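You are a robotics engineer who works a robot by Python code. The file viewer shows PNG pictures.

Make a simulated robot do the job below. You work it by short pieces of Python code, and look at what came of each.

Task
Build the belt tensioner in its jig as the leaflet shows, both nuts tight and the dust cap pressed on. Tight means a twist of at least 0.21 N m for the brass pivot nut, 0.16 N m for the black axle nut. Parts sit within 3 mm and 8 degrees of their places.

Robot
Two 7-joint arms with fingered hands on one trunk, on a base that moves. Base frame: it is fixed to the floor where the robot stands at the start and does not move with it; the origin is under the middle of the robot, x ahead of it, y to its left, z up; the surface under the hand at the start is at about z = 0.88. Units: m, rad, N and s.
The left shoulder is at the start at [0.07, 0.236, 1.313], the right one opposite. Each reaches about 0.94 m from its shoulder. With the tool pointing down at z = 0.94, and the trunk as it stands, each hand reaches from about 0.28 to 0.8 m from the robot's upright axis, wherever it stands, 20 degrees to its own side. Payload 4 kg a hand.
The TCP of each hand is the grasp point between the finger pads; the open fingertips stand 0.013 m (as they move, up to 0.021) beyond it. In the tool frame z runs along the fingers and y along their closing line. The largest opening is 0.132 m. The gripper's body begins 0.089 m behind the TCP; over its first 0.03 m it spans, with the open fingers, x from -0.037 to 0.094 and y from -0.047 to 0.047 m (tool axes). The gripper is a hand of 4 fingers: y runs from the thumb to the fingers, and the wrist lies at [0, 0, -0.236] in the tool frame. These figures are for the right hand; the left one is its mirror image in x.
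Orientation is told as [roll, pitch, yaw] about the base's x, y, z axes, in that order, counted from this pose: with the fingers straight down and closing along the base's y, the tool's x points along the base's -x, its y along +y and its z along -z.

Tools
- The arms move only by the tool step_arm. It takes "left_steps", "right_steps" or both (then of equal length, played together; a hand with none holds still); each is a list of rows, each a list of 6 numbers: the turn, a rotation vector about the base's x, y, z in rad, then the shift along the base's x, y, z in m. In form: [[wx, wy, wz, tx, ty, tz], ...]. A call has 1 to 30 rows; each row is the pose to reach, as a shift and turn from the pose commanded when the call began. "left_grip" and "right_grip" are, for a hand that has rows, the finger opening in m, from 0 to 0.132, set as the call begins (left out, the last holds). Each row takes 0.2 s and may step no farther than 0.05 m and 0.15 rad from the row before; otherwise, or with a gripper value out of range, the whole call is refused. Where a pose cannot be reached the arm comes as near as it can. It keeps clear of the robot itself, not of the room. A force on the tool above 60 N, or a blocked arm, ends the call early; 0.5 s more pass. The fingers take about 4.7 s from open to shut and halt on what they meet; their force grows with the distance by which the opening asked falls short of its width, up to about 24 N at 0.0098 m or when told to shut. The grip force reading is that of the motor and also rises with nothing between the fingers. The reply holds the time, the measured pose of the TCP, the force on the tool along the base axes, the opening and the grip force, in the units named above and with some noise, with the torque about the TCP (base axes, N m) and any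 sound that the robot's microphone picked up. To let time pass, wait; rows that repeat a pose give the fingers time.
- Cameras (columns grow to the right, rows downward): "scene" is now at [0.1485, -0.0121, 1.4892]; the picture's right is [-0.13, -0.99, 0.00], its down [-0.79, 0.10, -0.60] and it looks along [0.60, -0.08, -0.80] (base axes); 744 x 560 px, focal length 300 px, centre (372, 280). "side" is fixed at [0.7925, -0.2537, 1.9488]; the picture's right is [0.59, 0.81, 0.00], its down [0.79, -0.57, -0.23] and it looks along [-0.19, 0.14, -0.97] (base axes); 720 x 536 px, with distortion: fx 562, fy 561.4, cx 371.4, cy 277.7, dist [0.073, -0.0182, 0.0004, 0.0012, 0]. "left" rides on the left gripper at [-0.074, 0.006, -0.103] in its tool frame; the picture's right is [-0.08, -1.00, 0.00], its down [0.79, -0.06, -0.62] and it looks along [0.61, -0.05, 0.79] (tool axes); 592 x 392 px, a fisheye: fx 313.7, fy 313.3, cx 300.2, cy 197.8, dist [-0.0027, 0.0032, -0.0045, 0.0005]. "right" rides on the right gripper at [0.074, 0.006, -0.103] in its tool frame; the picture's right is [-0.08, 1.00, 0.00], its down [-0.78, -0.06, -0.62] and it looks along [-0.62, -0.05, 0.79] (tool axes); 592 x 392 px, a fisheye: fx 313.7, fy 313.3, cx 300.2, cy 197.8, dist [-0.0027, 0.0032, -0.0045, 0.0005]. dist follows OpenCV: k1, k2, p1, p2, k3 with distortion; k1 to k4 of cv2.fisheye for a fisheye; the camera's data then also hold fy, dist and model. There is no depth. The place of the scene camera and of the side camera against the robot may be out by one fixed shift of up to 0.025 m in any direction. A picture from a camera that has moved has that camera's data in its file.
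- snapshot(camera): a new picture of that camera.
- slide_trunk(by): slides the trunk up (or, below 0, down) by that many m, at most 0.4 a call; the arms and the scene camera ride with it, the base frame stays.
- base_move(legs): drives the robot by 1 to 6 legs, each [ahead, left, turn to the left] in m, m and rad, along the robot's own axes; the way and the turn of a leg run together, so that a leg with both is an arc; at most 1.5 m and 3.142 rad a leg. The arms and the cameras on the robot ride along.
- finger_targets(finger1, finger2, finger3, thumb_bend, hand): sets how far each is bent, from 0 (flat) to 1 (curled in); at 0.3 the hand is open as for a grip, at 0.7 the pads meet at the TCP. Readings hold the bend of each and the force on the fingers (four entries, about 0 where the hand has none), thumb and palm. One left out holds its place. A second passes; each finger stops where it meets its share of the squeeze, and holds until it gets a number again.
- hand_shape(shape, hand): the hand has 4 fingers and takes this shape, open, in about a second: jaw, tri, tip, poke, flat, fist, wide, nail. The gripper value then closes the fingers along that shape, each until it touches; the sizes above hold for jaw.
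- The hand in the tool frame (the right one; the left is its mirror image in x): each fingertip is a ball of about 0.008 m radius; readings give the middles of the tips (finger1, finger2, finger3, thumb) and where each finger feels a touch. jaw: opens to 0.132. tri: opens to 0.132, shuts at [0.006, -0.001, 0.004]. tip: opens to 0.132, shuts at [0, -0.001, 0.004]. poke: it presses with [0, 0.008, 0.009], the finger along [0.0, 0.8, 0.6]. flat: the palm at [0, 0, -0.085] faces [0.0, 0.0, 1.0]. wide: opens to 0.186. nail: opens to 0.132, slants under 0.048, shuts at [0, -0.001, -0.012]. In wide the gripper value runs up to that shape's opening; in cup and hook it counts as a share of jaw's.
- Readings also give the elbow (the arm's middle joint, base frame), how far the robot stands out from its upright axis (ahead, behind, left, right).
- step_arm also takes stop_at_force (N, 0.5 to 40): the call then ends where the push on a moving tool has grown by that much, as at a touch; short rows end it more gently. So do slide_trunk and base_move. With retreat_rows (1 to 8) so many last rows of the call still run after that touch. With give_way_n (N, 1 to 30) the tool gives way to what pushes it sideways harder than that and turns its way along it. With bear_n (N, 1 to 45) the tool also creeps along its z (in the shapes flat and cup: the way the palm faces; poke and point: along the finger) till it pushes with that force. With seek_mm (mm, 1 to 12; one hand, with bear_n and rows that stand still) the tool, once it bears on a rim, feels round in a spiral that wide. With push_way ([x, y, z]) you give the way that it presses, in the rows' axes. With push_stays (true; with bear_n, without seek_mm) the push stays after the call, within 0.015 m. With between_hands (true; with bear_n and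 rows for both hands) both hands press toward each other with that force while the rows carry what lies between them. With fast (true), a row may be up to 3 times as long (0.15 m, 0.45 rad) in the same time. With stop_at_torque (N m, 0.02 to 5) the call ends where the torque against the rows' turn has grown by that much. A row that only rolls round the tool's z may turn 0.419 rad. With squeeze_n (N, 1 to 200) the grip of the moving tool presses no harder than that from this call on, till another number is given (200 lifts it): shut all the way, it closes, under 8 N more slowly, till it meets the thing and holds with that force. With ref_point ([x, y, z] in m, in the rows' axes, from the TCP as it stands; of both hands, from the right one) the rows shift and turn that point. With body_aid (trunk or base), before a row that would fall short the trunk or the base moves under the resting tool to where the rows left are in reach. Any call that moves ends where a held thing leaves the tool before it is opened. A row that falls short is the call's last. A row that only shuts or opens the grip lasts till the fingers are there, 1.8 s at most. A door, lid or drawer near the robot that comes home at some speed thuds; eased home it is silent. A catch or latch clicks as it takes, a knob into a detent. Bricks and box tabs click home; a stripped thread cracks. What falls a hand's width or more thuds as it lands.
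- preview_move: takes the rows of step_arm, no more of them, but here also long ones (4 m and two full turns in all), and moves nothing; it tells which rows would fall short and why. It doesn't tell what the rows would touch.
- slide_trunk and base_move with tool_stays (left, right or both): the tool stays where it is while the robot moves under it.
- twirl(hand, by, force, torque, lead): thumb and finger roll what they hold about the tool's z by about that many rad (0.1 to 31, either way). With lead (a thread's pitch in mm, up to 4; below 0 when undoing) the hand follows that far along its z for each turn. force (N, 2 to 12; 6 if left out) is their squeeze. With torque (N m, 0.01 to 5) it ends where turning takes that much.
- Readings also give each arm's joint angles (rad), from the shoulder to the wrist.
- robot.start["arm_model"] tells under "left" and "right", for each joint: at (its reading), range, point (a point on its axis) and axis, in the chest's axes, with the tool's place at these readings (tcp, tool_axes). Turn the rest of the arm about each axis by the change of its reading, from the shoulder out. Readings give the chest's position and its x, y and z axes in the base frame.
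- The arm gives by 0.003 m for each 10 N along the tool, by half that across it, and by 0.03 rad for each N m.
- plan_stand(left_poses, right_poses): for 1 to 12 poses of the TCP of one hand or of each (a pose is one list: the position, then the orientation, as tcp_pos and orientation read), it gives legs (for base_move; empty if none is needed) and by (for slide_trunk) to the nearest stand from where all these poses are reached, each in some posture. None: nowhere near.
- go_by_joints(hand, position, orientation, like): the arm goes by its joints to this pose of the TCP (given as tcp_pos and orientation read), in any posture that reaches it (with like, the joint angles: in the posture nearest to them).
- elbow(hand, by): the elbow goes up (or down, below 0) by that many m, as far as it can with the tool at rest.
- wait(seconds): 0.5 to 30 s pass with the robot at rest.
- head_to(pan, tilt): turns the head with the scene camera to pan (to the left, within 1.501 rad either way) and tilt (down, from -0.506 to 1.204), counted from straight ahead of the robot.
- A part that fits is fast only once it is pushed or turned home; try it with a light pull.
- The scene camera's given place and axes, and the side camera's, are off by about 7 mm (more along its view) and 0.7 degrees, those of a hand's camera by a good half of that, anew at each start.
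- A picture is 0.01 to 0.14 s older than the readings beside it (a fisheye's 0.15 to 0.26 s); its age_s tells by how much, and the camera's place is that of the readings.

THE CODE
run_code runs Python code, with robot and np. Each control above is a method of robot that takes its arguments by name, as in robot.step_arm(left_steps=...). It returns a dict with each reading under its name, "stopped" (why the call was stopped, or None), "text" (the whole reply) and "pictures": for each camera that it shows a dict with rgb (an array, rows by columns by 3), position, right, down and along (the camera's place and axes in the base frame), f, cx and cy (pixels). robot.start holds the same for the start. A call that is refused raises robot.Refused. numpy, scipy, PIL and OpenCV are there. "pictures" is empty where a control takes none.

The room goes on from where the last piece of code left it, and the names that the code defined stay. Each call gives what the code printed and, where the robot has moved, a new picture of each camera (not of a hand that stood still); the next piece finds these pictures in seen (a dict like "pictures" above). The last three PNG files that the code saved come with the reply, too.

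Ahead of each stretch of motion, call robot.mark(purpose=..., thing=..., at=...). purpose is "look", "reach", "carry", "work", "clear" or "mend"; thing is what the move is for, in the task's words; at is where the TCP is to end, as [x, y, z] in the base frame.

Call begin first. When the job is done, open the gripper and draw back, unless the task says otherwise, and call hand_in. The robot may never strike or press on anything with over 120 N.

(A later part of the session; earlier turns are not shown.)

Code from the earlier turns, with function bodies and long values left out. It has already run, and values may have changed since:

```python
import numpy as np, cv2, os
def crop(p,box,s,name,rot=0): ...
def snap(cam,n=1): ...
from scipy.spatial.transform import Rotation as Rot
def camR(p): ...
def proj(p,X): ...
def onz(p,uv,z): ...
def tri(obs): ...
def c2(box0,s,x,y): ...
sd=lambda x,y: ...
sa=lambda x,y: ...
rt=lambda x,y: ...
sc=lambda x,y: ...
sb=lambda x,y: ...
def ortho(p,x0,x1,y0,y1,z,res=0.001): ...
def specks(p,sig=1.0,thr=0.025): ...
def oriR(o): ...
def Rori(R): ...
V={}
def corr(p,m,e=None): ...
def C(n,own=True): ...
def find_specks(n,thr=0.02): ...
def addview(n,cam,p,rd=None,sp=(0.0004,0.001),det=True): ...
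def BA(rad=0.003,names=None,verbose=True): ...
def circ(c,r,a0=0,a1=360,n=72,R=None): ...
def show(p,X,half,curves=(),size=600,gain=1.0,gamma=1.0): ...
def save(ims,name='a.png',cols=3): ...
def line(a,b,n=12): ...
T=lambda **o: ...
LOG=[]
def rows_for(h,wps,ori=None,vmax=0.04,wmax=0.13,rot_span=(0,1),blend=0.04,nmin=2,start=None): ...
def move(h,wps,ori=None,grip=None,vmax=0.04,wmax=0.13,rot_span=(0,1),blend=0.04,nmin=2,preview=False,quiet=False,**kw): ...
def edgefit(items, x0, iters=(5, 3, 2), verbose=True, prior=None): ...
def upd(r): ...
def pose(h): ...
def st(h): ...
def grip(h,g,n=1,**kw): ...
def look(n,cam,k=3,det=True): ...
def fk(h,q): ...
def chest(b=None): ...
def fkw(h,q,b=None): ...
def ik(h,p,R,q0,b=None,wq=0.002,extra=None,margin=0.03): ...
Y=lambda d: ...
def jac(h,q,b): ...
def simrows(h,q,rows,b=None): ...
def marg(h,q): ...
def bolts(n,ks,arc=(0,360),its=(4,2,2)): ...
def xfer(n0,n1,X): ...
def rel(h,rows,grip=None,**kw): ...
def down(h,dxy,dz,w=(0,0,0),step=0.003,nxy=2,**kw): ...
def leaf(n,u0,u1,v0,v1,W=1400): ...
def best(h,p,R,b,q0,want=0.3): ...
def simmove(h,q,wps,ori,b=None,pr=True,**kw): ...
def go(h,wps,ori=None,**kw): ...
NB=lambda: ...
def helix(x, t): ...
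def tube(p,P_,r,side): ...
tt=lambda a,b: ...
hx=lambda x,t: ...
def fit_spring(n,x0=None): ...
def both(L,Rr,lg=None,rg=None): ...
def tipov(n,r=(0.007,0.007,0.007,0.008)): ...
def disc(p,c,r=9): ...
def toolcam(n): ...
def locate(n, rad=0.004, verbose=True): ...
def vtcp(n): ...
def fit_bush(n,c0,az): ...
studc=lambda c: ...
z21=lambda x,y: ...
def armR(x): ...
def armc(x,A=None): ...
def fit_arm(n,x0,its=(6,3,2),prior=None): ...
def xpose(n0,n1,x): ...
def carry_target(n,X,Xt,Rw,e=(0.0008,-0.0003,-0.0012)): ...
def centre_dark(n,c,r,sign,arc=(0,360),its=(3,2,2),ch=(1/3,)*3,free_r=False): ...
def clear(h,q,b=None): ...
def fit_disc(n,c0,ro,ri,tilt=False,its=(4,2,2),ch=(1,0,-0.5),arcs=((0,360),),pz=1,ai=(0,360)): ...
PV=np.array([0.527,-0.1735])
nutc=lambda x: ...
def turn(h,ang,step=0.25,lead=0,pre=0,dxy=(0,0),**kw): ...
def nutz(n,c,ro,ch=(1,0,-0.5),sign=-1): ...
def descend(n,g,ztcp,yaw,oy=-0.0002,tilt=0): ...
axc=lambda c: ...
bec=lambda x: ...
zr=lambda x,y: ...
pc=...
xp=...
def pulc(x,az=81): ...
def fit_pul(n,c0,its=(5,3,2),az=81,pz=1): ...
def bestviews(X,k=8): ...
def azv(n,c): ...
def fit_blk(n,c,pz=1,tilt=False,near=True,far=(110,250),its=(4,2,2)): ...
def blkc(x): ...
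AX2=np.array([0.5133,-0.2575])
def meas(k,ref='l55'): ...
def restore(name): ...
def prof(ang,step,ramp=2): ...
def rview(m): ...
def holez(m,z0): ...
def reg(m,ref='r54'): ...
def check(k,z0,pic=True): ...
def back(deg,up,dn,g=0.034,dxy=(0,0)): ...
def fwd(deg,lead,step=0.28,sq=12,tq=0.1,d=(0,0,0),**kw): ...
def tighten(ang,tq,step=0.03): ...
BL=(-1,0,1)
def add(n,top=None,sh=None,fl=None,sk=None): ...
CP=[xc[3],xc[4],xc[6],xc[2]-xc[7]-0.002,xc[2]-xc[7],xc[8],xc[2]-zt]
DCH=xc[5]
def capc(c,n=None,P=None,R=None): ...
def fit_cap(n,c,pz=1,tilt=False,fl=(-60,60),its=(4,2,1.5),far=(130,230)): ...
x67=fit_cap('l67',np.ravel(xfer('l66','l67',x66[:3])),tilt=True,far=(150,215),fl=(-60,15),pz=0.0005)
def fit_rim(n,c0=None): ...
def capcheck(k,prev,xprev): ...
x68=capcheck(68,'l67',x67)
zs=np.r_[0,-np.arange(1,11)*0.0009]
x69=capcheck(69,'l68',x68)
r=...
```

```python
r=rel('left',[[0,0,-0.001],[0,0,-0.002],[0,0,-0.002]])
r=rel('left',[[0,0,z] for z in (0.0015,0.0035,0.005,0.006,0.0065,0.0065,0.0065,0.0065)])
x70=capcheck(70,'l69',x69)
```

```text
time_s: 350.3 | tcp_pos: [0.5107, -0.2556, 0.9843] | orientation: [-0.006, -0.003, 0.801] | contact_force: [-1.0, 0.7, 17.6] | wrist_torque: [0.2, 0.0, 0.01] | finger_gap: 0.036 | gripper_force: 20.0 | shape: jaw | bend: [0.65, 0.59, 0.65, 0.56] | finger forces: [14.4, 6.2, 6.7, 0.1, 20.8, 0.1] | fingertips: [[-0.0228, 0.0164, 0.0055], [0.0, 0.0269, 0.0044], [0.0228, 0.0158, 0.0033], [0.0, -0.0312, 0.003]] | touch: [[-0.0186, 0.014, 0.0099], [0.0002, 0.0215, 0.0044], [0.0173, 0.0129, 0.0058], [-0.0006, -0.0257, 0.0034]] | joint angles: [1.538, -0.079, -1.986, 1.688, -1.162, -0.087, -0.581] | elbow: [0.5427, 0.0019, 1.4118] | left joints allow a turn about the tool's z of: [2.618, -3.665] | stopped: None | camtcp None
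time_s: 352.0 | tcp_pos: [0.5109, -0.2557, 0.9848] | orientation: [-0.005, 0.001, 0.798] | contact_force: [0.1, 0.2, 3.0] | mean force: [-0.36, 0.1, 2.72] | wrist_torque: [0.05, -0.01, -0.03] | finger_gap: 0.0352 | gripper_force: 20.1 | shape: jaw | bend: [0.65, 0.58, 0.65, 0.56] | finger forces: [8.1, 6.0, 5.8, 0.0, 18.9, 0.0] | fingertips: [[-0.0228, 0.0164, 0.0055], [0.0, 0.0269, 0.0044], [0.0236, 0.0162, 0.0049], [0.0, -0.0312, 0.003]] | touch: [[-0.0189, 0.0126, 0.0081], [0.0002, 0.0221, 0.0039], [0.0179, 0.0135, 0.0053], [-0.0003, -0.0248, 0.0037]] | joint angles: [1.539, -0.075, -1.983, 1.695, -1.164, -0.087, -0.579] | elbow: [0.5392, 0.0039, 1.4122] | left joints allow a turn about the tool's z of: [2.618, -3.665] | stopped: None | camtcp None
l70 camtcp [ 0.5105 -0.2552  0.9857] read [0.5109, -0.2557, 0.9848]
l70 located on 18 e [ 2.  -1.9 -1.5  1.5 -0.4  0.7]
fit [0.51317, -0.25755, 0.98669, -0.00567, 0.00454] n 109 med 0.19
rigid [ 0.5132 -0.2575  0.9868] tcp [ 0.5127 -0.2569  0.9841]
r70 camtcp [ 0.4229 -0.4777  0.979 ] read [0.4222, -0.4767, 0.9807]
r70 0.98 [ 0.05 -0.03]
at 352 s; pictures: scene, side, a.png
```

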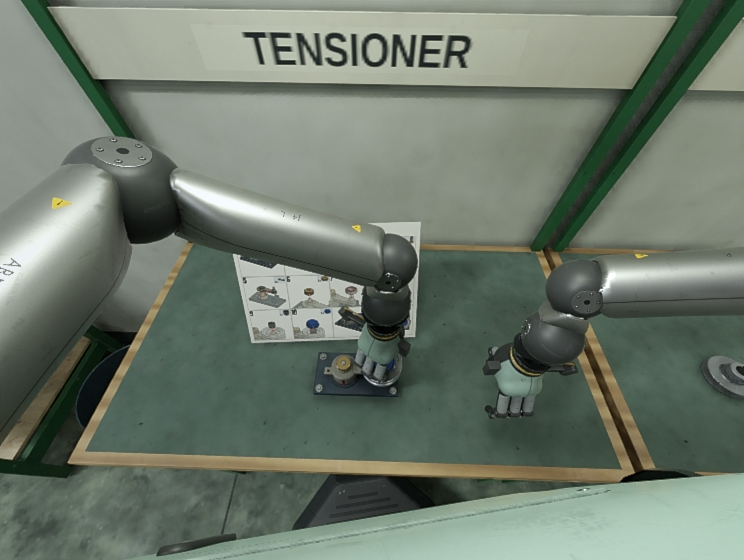

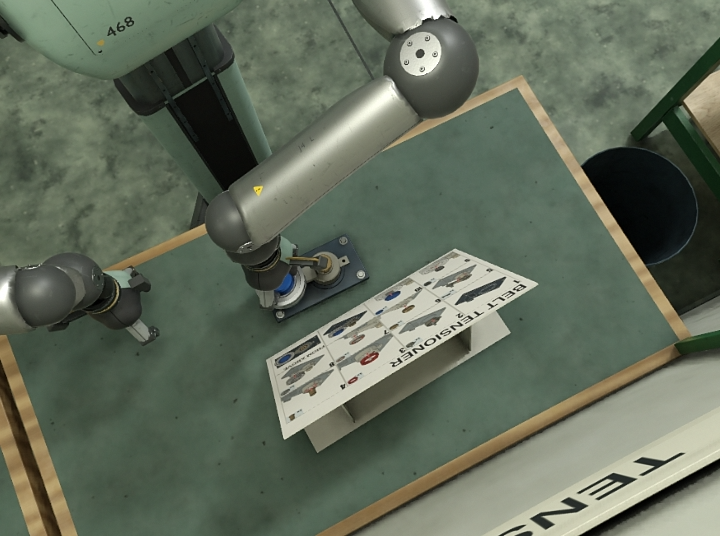

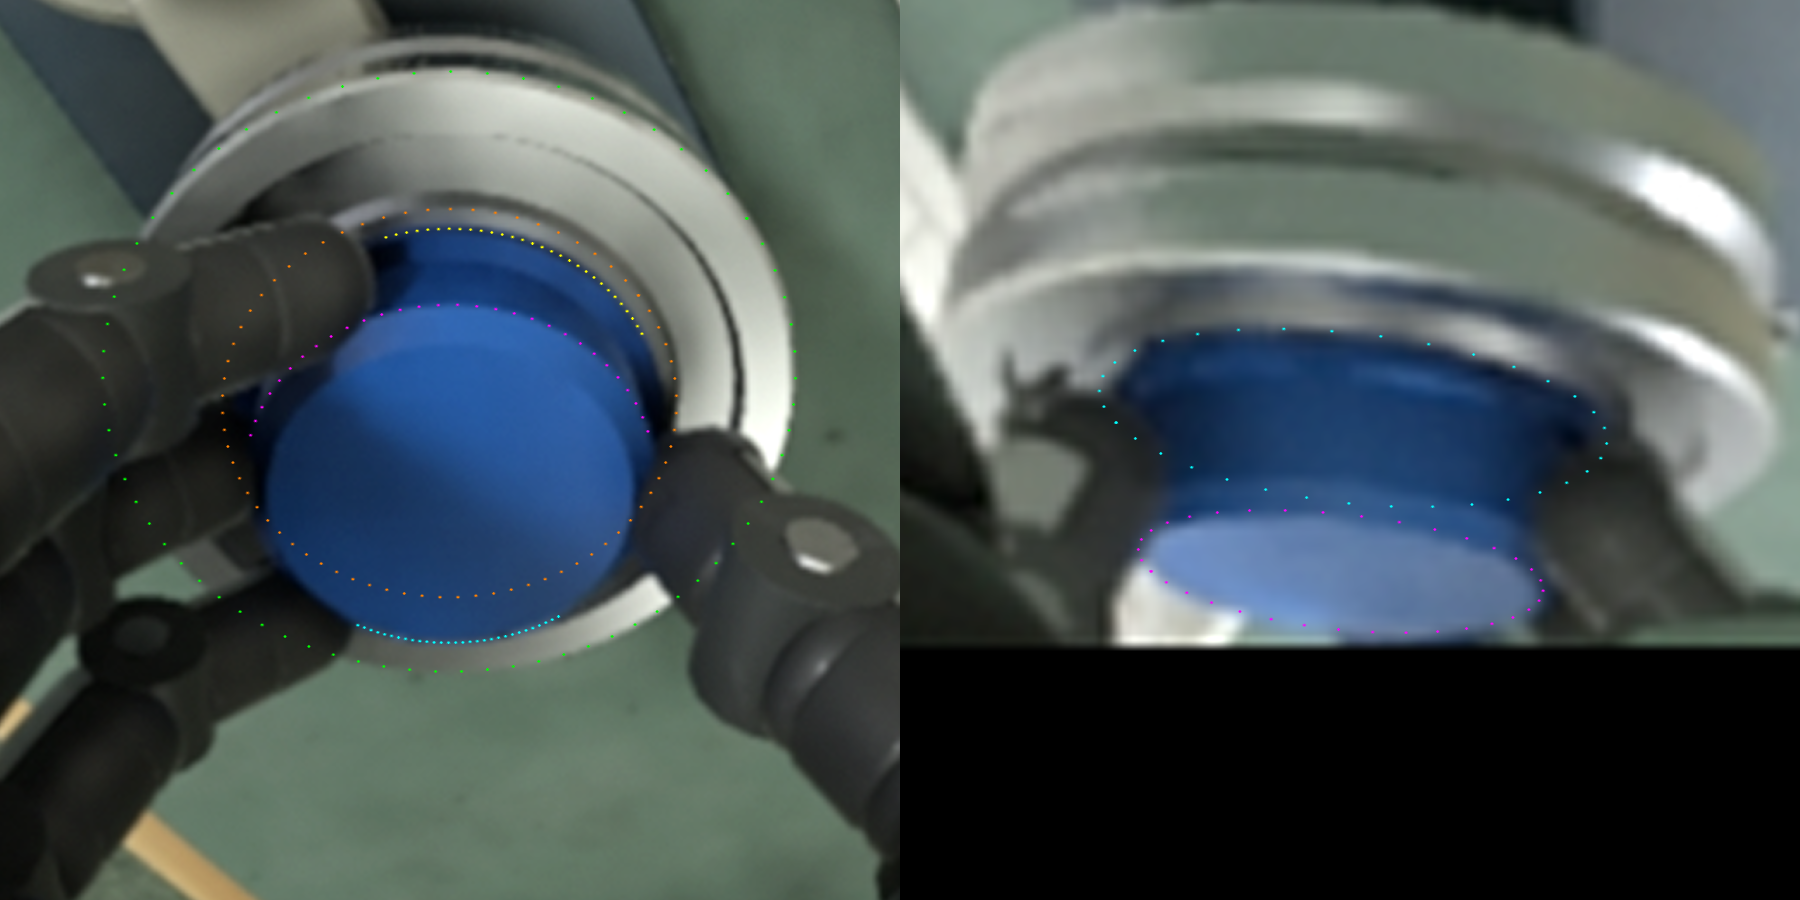

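```python
r=rel('left',[[0,0,z] for z in (0.001,0.002,0.0024,0.0024,0.0024,0.0024)])
x71=capcheck(71,'l70',x70)
```

```text
time_s: 353.3 | tcp_pos: [0.5114, -0.255, 0.9871] | orientation: [-0.003, 0.002, 0.802] | contact_force: [-1.0, -0.4, -4.2] | mean force: [-0.75, -0.61, -3.9] | wrist_torque: [-0.01, 0.02, -0.02] | finger_gap: 0.0352 | gripper_force: 19.7 | shape: jaw | bend: [0.65, 0.58, 0.65, 0.56] | finger forces: [6.4, 5.8, 5.8, 0.0, 17.7, 0.0] | fingertips: [[-0.0228, 0.0164, 0.0055], [0.0004, 0.0283, 0.0046], [0.0236, 0.0162, 0.0049], [0.0, -0.0312, 0.003]] | touch: [[-0.0191, 0.0132, 0.0045], [0.0001, 0.0222, 0.0056], [0.018, 0.0126, 0.0054], [-0.0003, -0.0245, 0.003]] | joint angles: [1.539, -0.072, -1.983, 1.698, -1.164, -0.087, -0.578] | elbow: [0.5415, 0.0038, 1.4148] | left joints allow a turn about the tool's z of: [2.618, -3.665] | stopped: None | camtcp None
l71 camtcp [ 0.5117 -0.2572  0.9874] read [0.5114, -0.255, 0.9871]
l71 located on 22 e [ 1.1  0.7 -2.6  3.   0.   0.1]
fit [0.5133, -0.25696, 0.98688, -0.01335, 0.00868] n 111 med 0.18
rigid [ 0.5133 -0.257   0.9873] tcp [ 0.5128 -0.2562  0.9845]
r71 camtcp [ 0.4231 -0.4777  0.9789] read [0.4224, -0.4767, 0.9806]
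r71 0.93 [0.12 0.5 ]
at 353 s; pictures: scene, side, a.png
```

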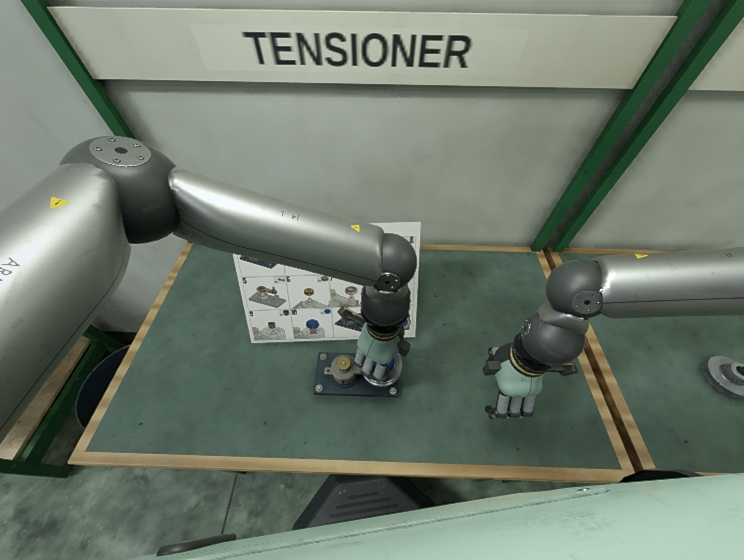

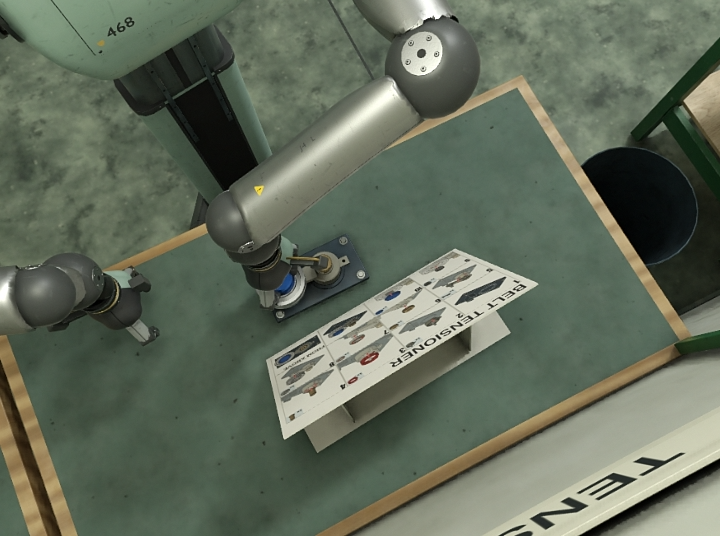

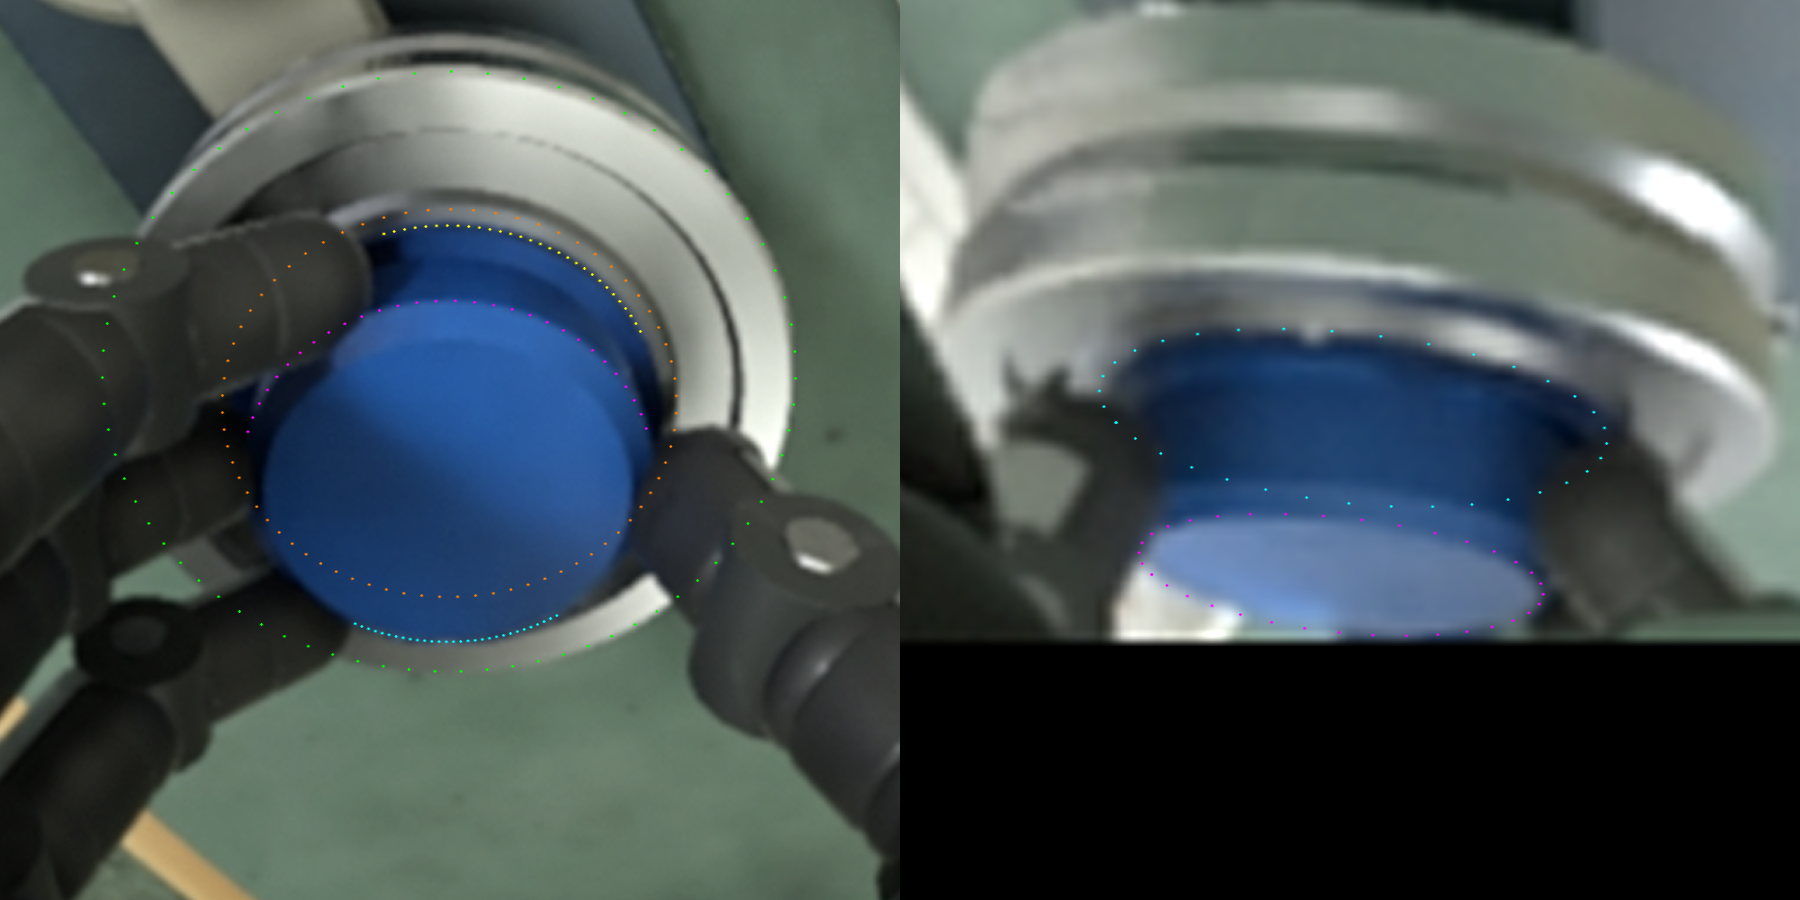

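```python
r=rel('left',[[0,0,z] for z in (-0.0012,-0.0026,-0.0026)])
robot.mark(purpose='clear',thing='dust cap',at=[0.48,0.05,1.05])
p0,R0c=pose('left')
rw=rows_for('left',[[p0[0],p0[1],1.04],[0.48,0.05,1.05]],46,vmax=0.035,blend=0.03)
rows=np.vstack([np.zeros((1,6)),rw])
pr=robot.preview_move(left_steps=rows.round(5).tolist()); assert 'every row' in pr['text'],pr['text']
grip('left',0.075)
rel('left',rw)
rview('r72'); reg('r72'); look('side72','side'); look('scene72','scene'); locate('scene72'); look('l72','left'); locate('l72')
cc=[*AX2,0.987]; cur=[circ(cc,0.021,n=30),circ([*AX2,0.968],0.045,n=48),circ([PV[0],PV[1],0.957],0.016,n=24)]
mid=[0.52,-0.215,0.945]
save([show('r72',[*AX2,0.96],0.06,cur,size=700,gain=1.2),show('side72',mid,0.11,cur,size=700),show('scene72',mid,0.11,cur,size=700),show('l72',mid,0.11,cur,size=700,gain=1.2)],cols=2)
```

```text
time_s: 354.2 | tcp_pos: [0.5109, -0.2551, 0.9867] | orientation: [-0.005, 0.0, 0.802] | contact_force: [1.5, -0.1, 1.7] | wrist_torque: [0.04, -0.02, 0.0] | finger_gap: 0.0352 | gripper_force: 20.5 | shape: jaw | bend: [0.65, 0.58, 0.65, 0.56] | finger forces: [8.2, 5.6, 5.4, 0.0, 18.7, 0.1] | fingertips: [[-0.0228, 0.0164, 0.0055], [0.0005, 0.0269, 0.0044], [0.0236, 0.0162, 0.0049], [0.0, -0.0312, 0.003]] | touch: [[-0.0192, 0.0124, 0.0064], [0.0004, 0.0218, 0.0052], [0.0185, 0.0126, 0.0048], [-0.0004, -0.0254, 0.0028]] | joint angles: [1.539, -0.073, -1.983, 1.7, -1.164, -0.091, -0.576] | elbow: [0.5415, 0.0038, 1.4148] | left joints allow a turn about the tool's z of: [2.618, -3.665] | stopped: None | camtcp None
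time_s: 356.0 | tcp_pos: [0.5112, -0.2559, 0.9856] | orientation: [-0.005, 0.002, 0.802] | contact_force: [0.2, 0.3, -0.7] | mean force: [0.44, -0.03, 0.98] | wrist_torque: [0.0, -0.02, 0.05] | finger_gap: 0.0763 | gripper_force: 0.1 | shape: jaw | bend: [0.48, 0.47, 0.47, 0.47] | finger forces: [0.0, 0.0, 0.0, 0.1, 0.0, 0.0] | fingertips: [[-0.023, 0.0445, 0.0053], [-0.0002, 0.0462, 0.0053], [0.0228, 0.0456, 0.005], [-0.0001, -0.0489, 0.0036]] | joint angles: [1.538, -0.072, -1.983, 1.698, -1.162, -0.091, -0.578] | elbow: [0.5379, 0.004, 1.4137] | left joints allow a turn about the tool's z of: [2.618, -3.665] | stopped: None | camtcp None
time_s: 359.5 | tcp_pos: [0.48, 0.0483, 1.0481] | orientation: [0.002, 0.003, 0.809] | contact_force: [-0.1, -0.2, -0.5] | wrist_torque: [0.02, -0.02, -0.01] | finger_gap: 0.0762 | gripper_force: 0.1 | shape: jaw | bend: [0.48, 0.47, 0.47, 0.47] | finger forces: [0.0, 0.1, 0.0, 0.0, 0.0, 0.0] | fingertips: [[-0.023, 0.0445, 0.0053], [-0.0002, 0.0462, 0.0053], [0.0228, 0.0456, 0.005], [0.0, -0.0472, 0.0035]] | joint angles: [1.765, 0.88, -2.11, 2.36, -1.203, -0.18, -0.918] | elbow: [0.4385, 0.3075, 1.4679] | left joints allow a turn about the tool's z of: [2.094, -3.84] | stopped: None | camtcp None
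r72 camtcp [ 0.4233 -0.477   0.9778] read [0.4219, -0.4778, 0.9795]
r72 0.92 [-0.05 -0.15] scene72 located on 75 e [ 0.2  0.1  0.3 -0.1  0.4 -0. ]
l72 camtcp [0.481  0.0482 1.0492] read [0.48, 0.0483, 1.0481]
l72 located on 12 e [ 0.4  1.  -1.9  0.6 -0.4  0.8]
at 360 s; pictures: scene, left, side, a.png
```

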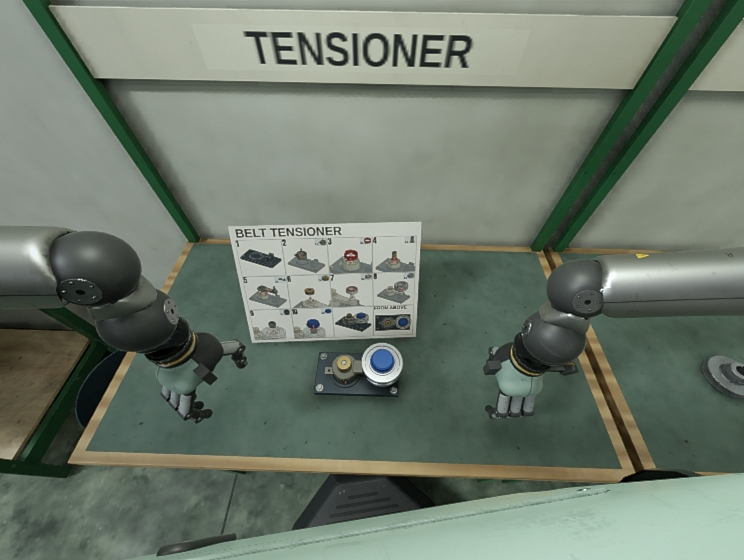

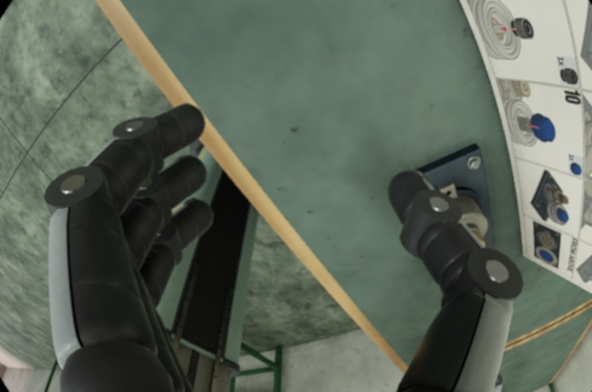

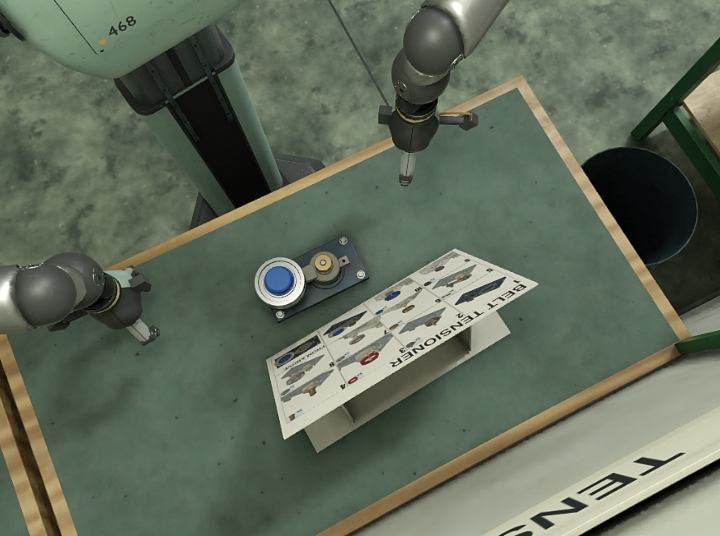

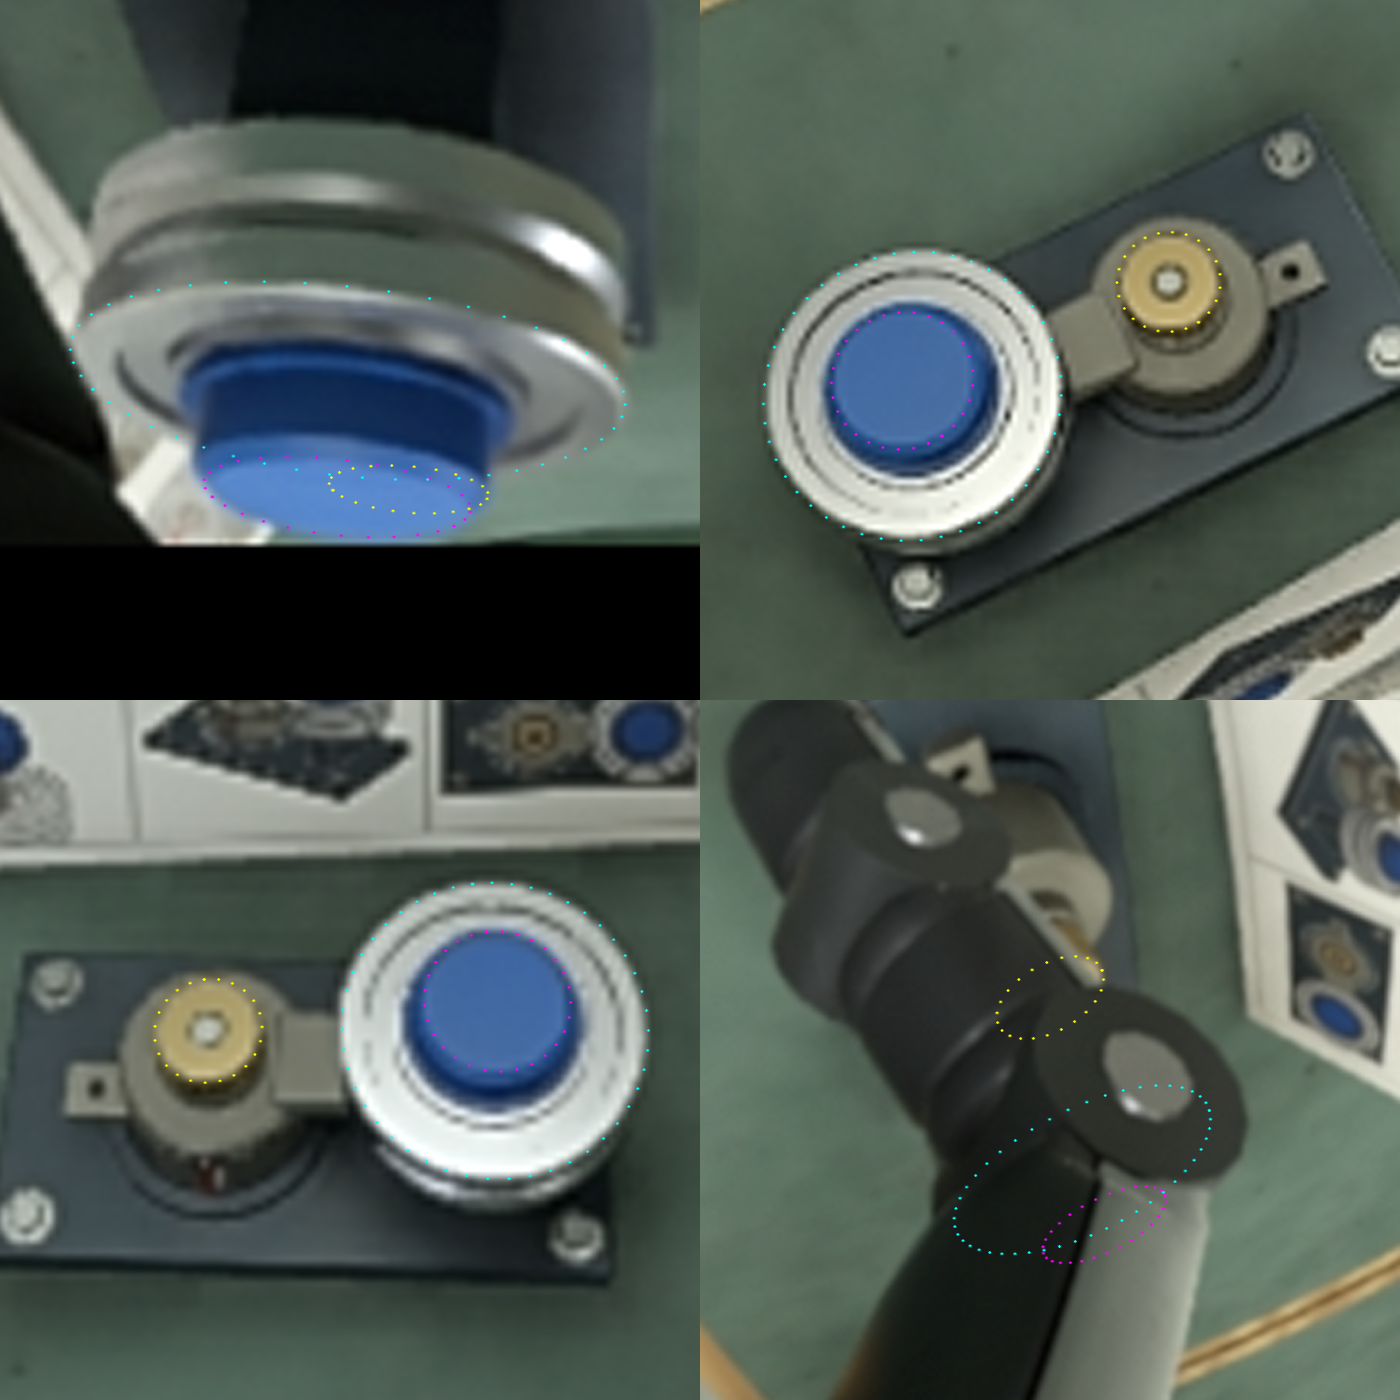

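```python
Rr=lambda x:Rot.from_rotvec([x[3],x[4],0]).as_matrix()
xf=edgefit([('r72',lambda x:circ(x[:3],CP[0],175,335,30,Rr(x)),-1,(0,0,1)),('side72',lambda x:circ(x[:3],CP[0],0,360,40,Rr(x)),-1,(0,0,1)),('scene72',lambda x:circ(x[:3]-Rr(x)[:,2]*CP[4],CP[2],70,260,30,Rr(x)),-1,BL),('r72',lambda x:circ(x[:3]-Rr(x)[:,2]*0.0178,CP[2],175,335,30,Rr(x)),-1,BL)],[*AX2,0.987,0,0],iters=(2,1.5,1.5))
print('cap tilt deg',np.degrees(xf[3:]).round(1))
for m in ('r64','r72'): edgefit([(m,lambda x:circ([AX2[0],AX2[1],x[0]],0.045,215,275,30),-1)],[0.9395],iters=(3,2))
save([V['side0']['p']['rgb'].astype(np.uint8),V['side72']['p']['rgb'].astype(np.uint8)],cols=2)
```

```text
fit [0.5137, -0.25652, 0.98887, 0.05409, -0.0658] n 118 med 0.28
cap tilt deg [ 3.1 -3.8]
fit [0.93982] n 30 med 0.11
fit [0.94012] n 30 med 0.1
at 360 s; pictures: a.png
```

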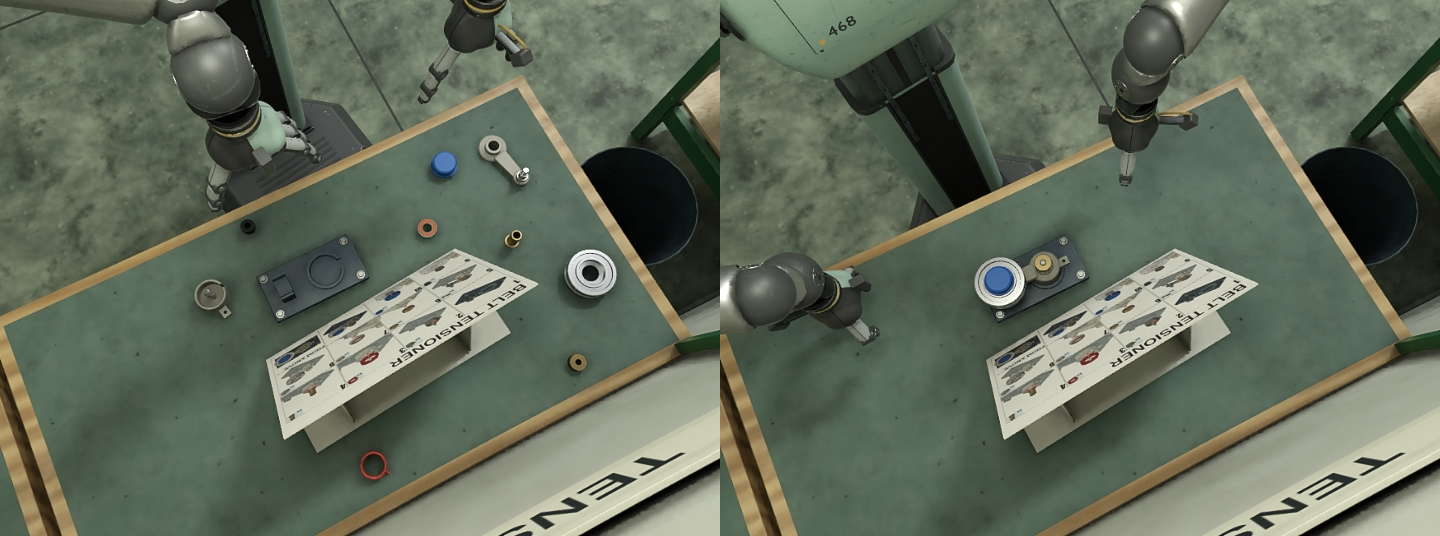

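```python
def cm(x):
    R=Rr(x); z=R[:,2]; c=np.array(x[:3])
    return [circ(c,CP[0],n=40,R=R),circ(c-z*DCH,CP[1],160,350,24,R),circ(c-z*0.0178,CP[2],160,350,24,R)]
xl=np.array([0.5128,-0.2575,0.9872,0,0])
save([show('r72',[*AX2,0.977],0.034,cm(xl),size=900,gain=1.5,gamma=0.9),show('r72',[*AX2,0.977],0.034,cm(xf),size=900,gain=1.5,gamma=0.9)],cols=2)
xg=edgefit([('r72',lambda x:circ(x[:3],CP[0],195,315,30,Rr(x)),-1,(0,1,0)),('r72',lambda x:circ(x[:3]-Rr(x)[:,2]*DCH,CP[1],195,315,30,Rr(x)),-1,(0,1,0)),('r72',lambda x:circ(x[:3]-Rr(x)[:,2]*0.0178,CP[2],180,330,30,Rr(x)),1,(1,1,0))],xl,iters=(1,1),prior=[0.0005,0.0005,1,1,1]); print(np.degrees(xg[3:]))
```

```text
fit [0.5128, -0.25783, 0.98808, 0.02141, -0.00306] n 95 med 0.1
[ 1.2266 -0.1751]
at 360 s; pictures: a.png
```

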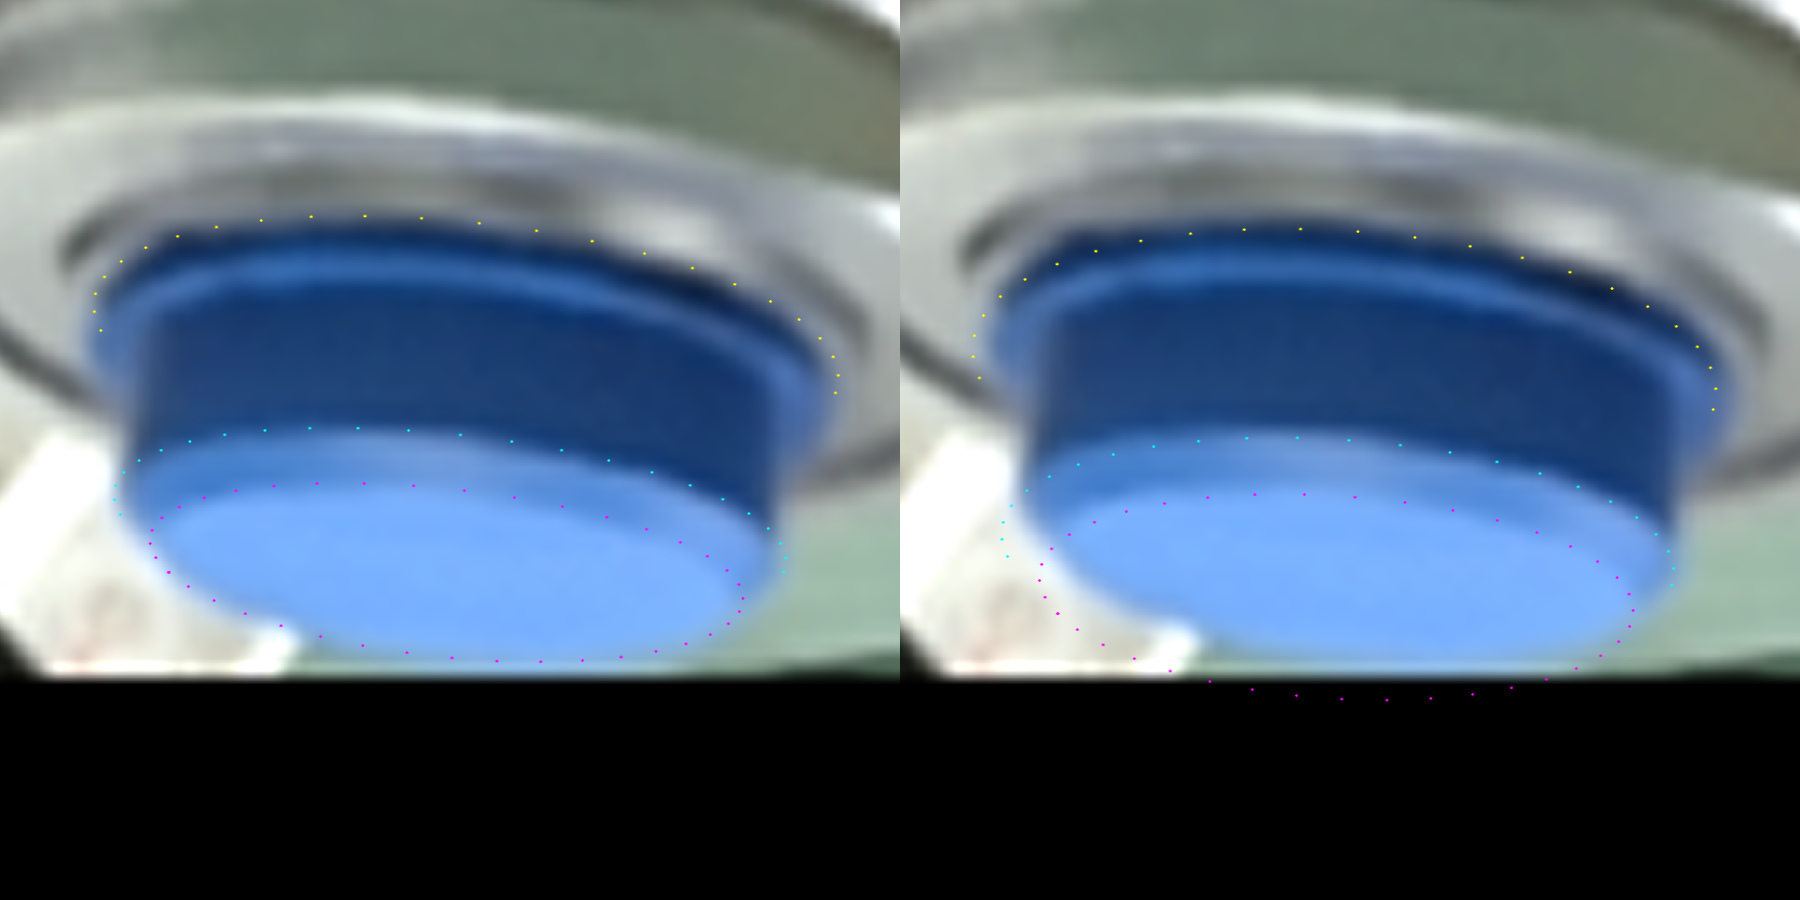

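Request:
hand_in()

```text
Handed in.
```

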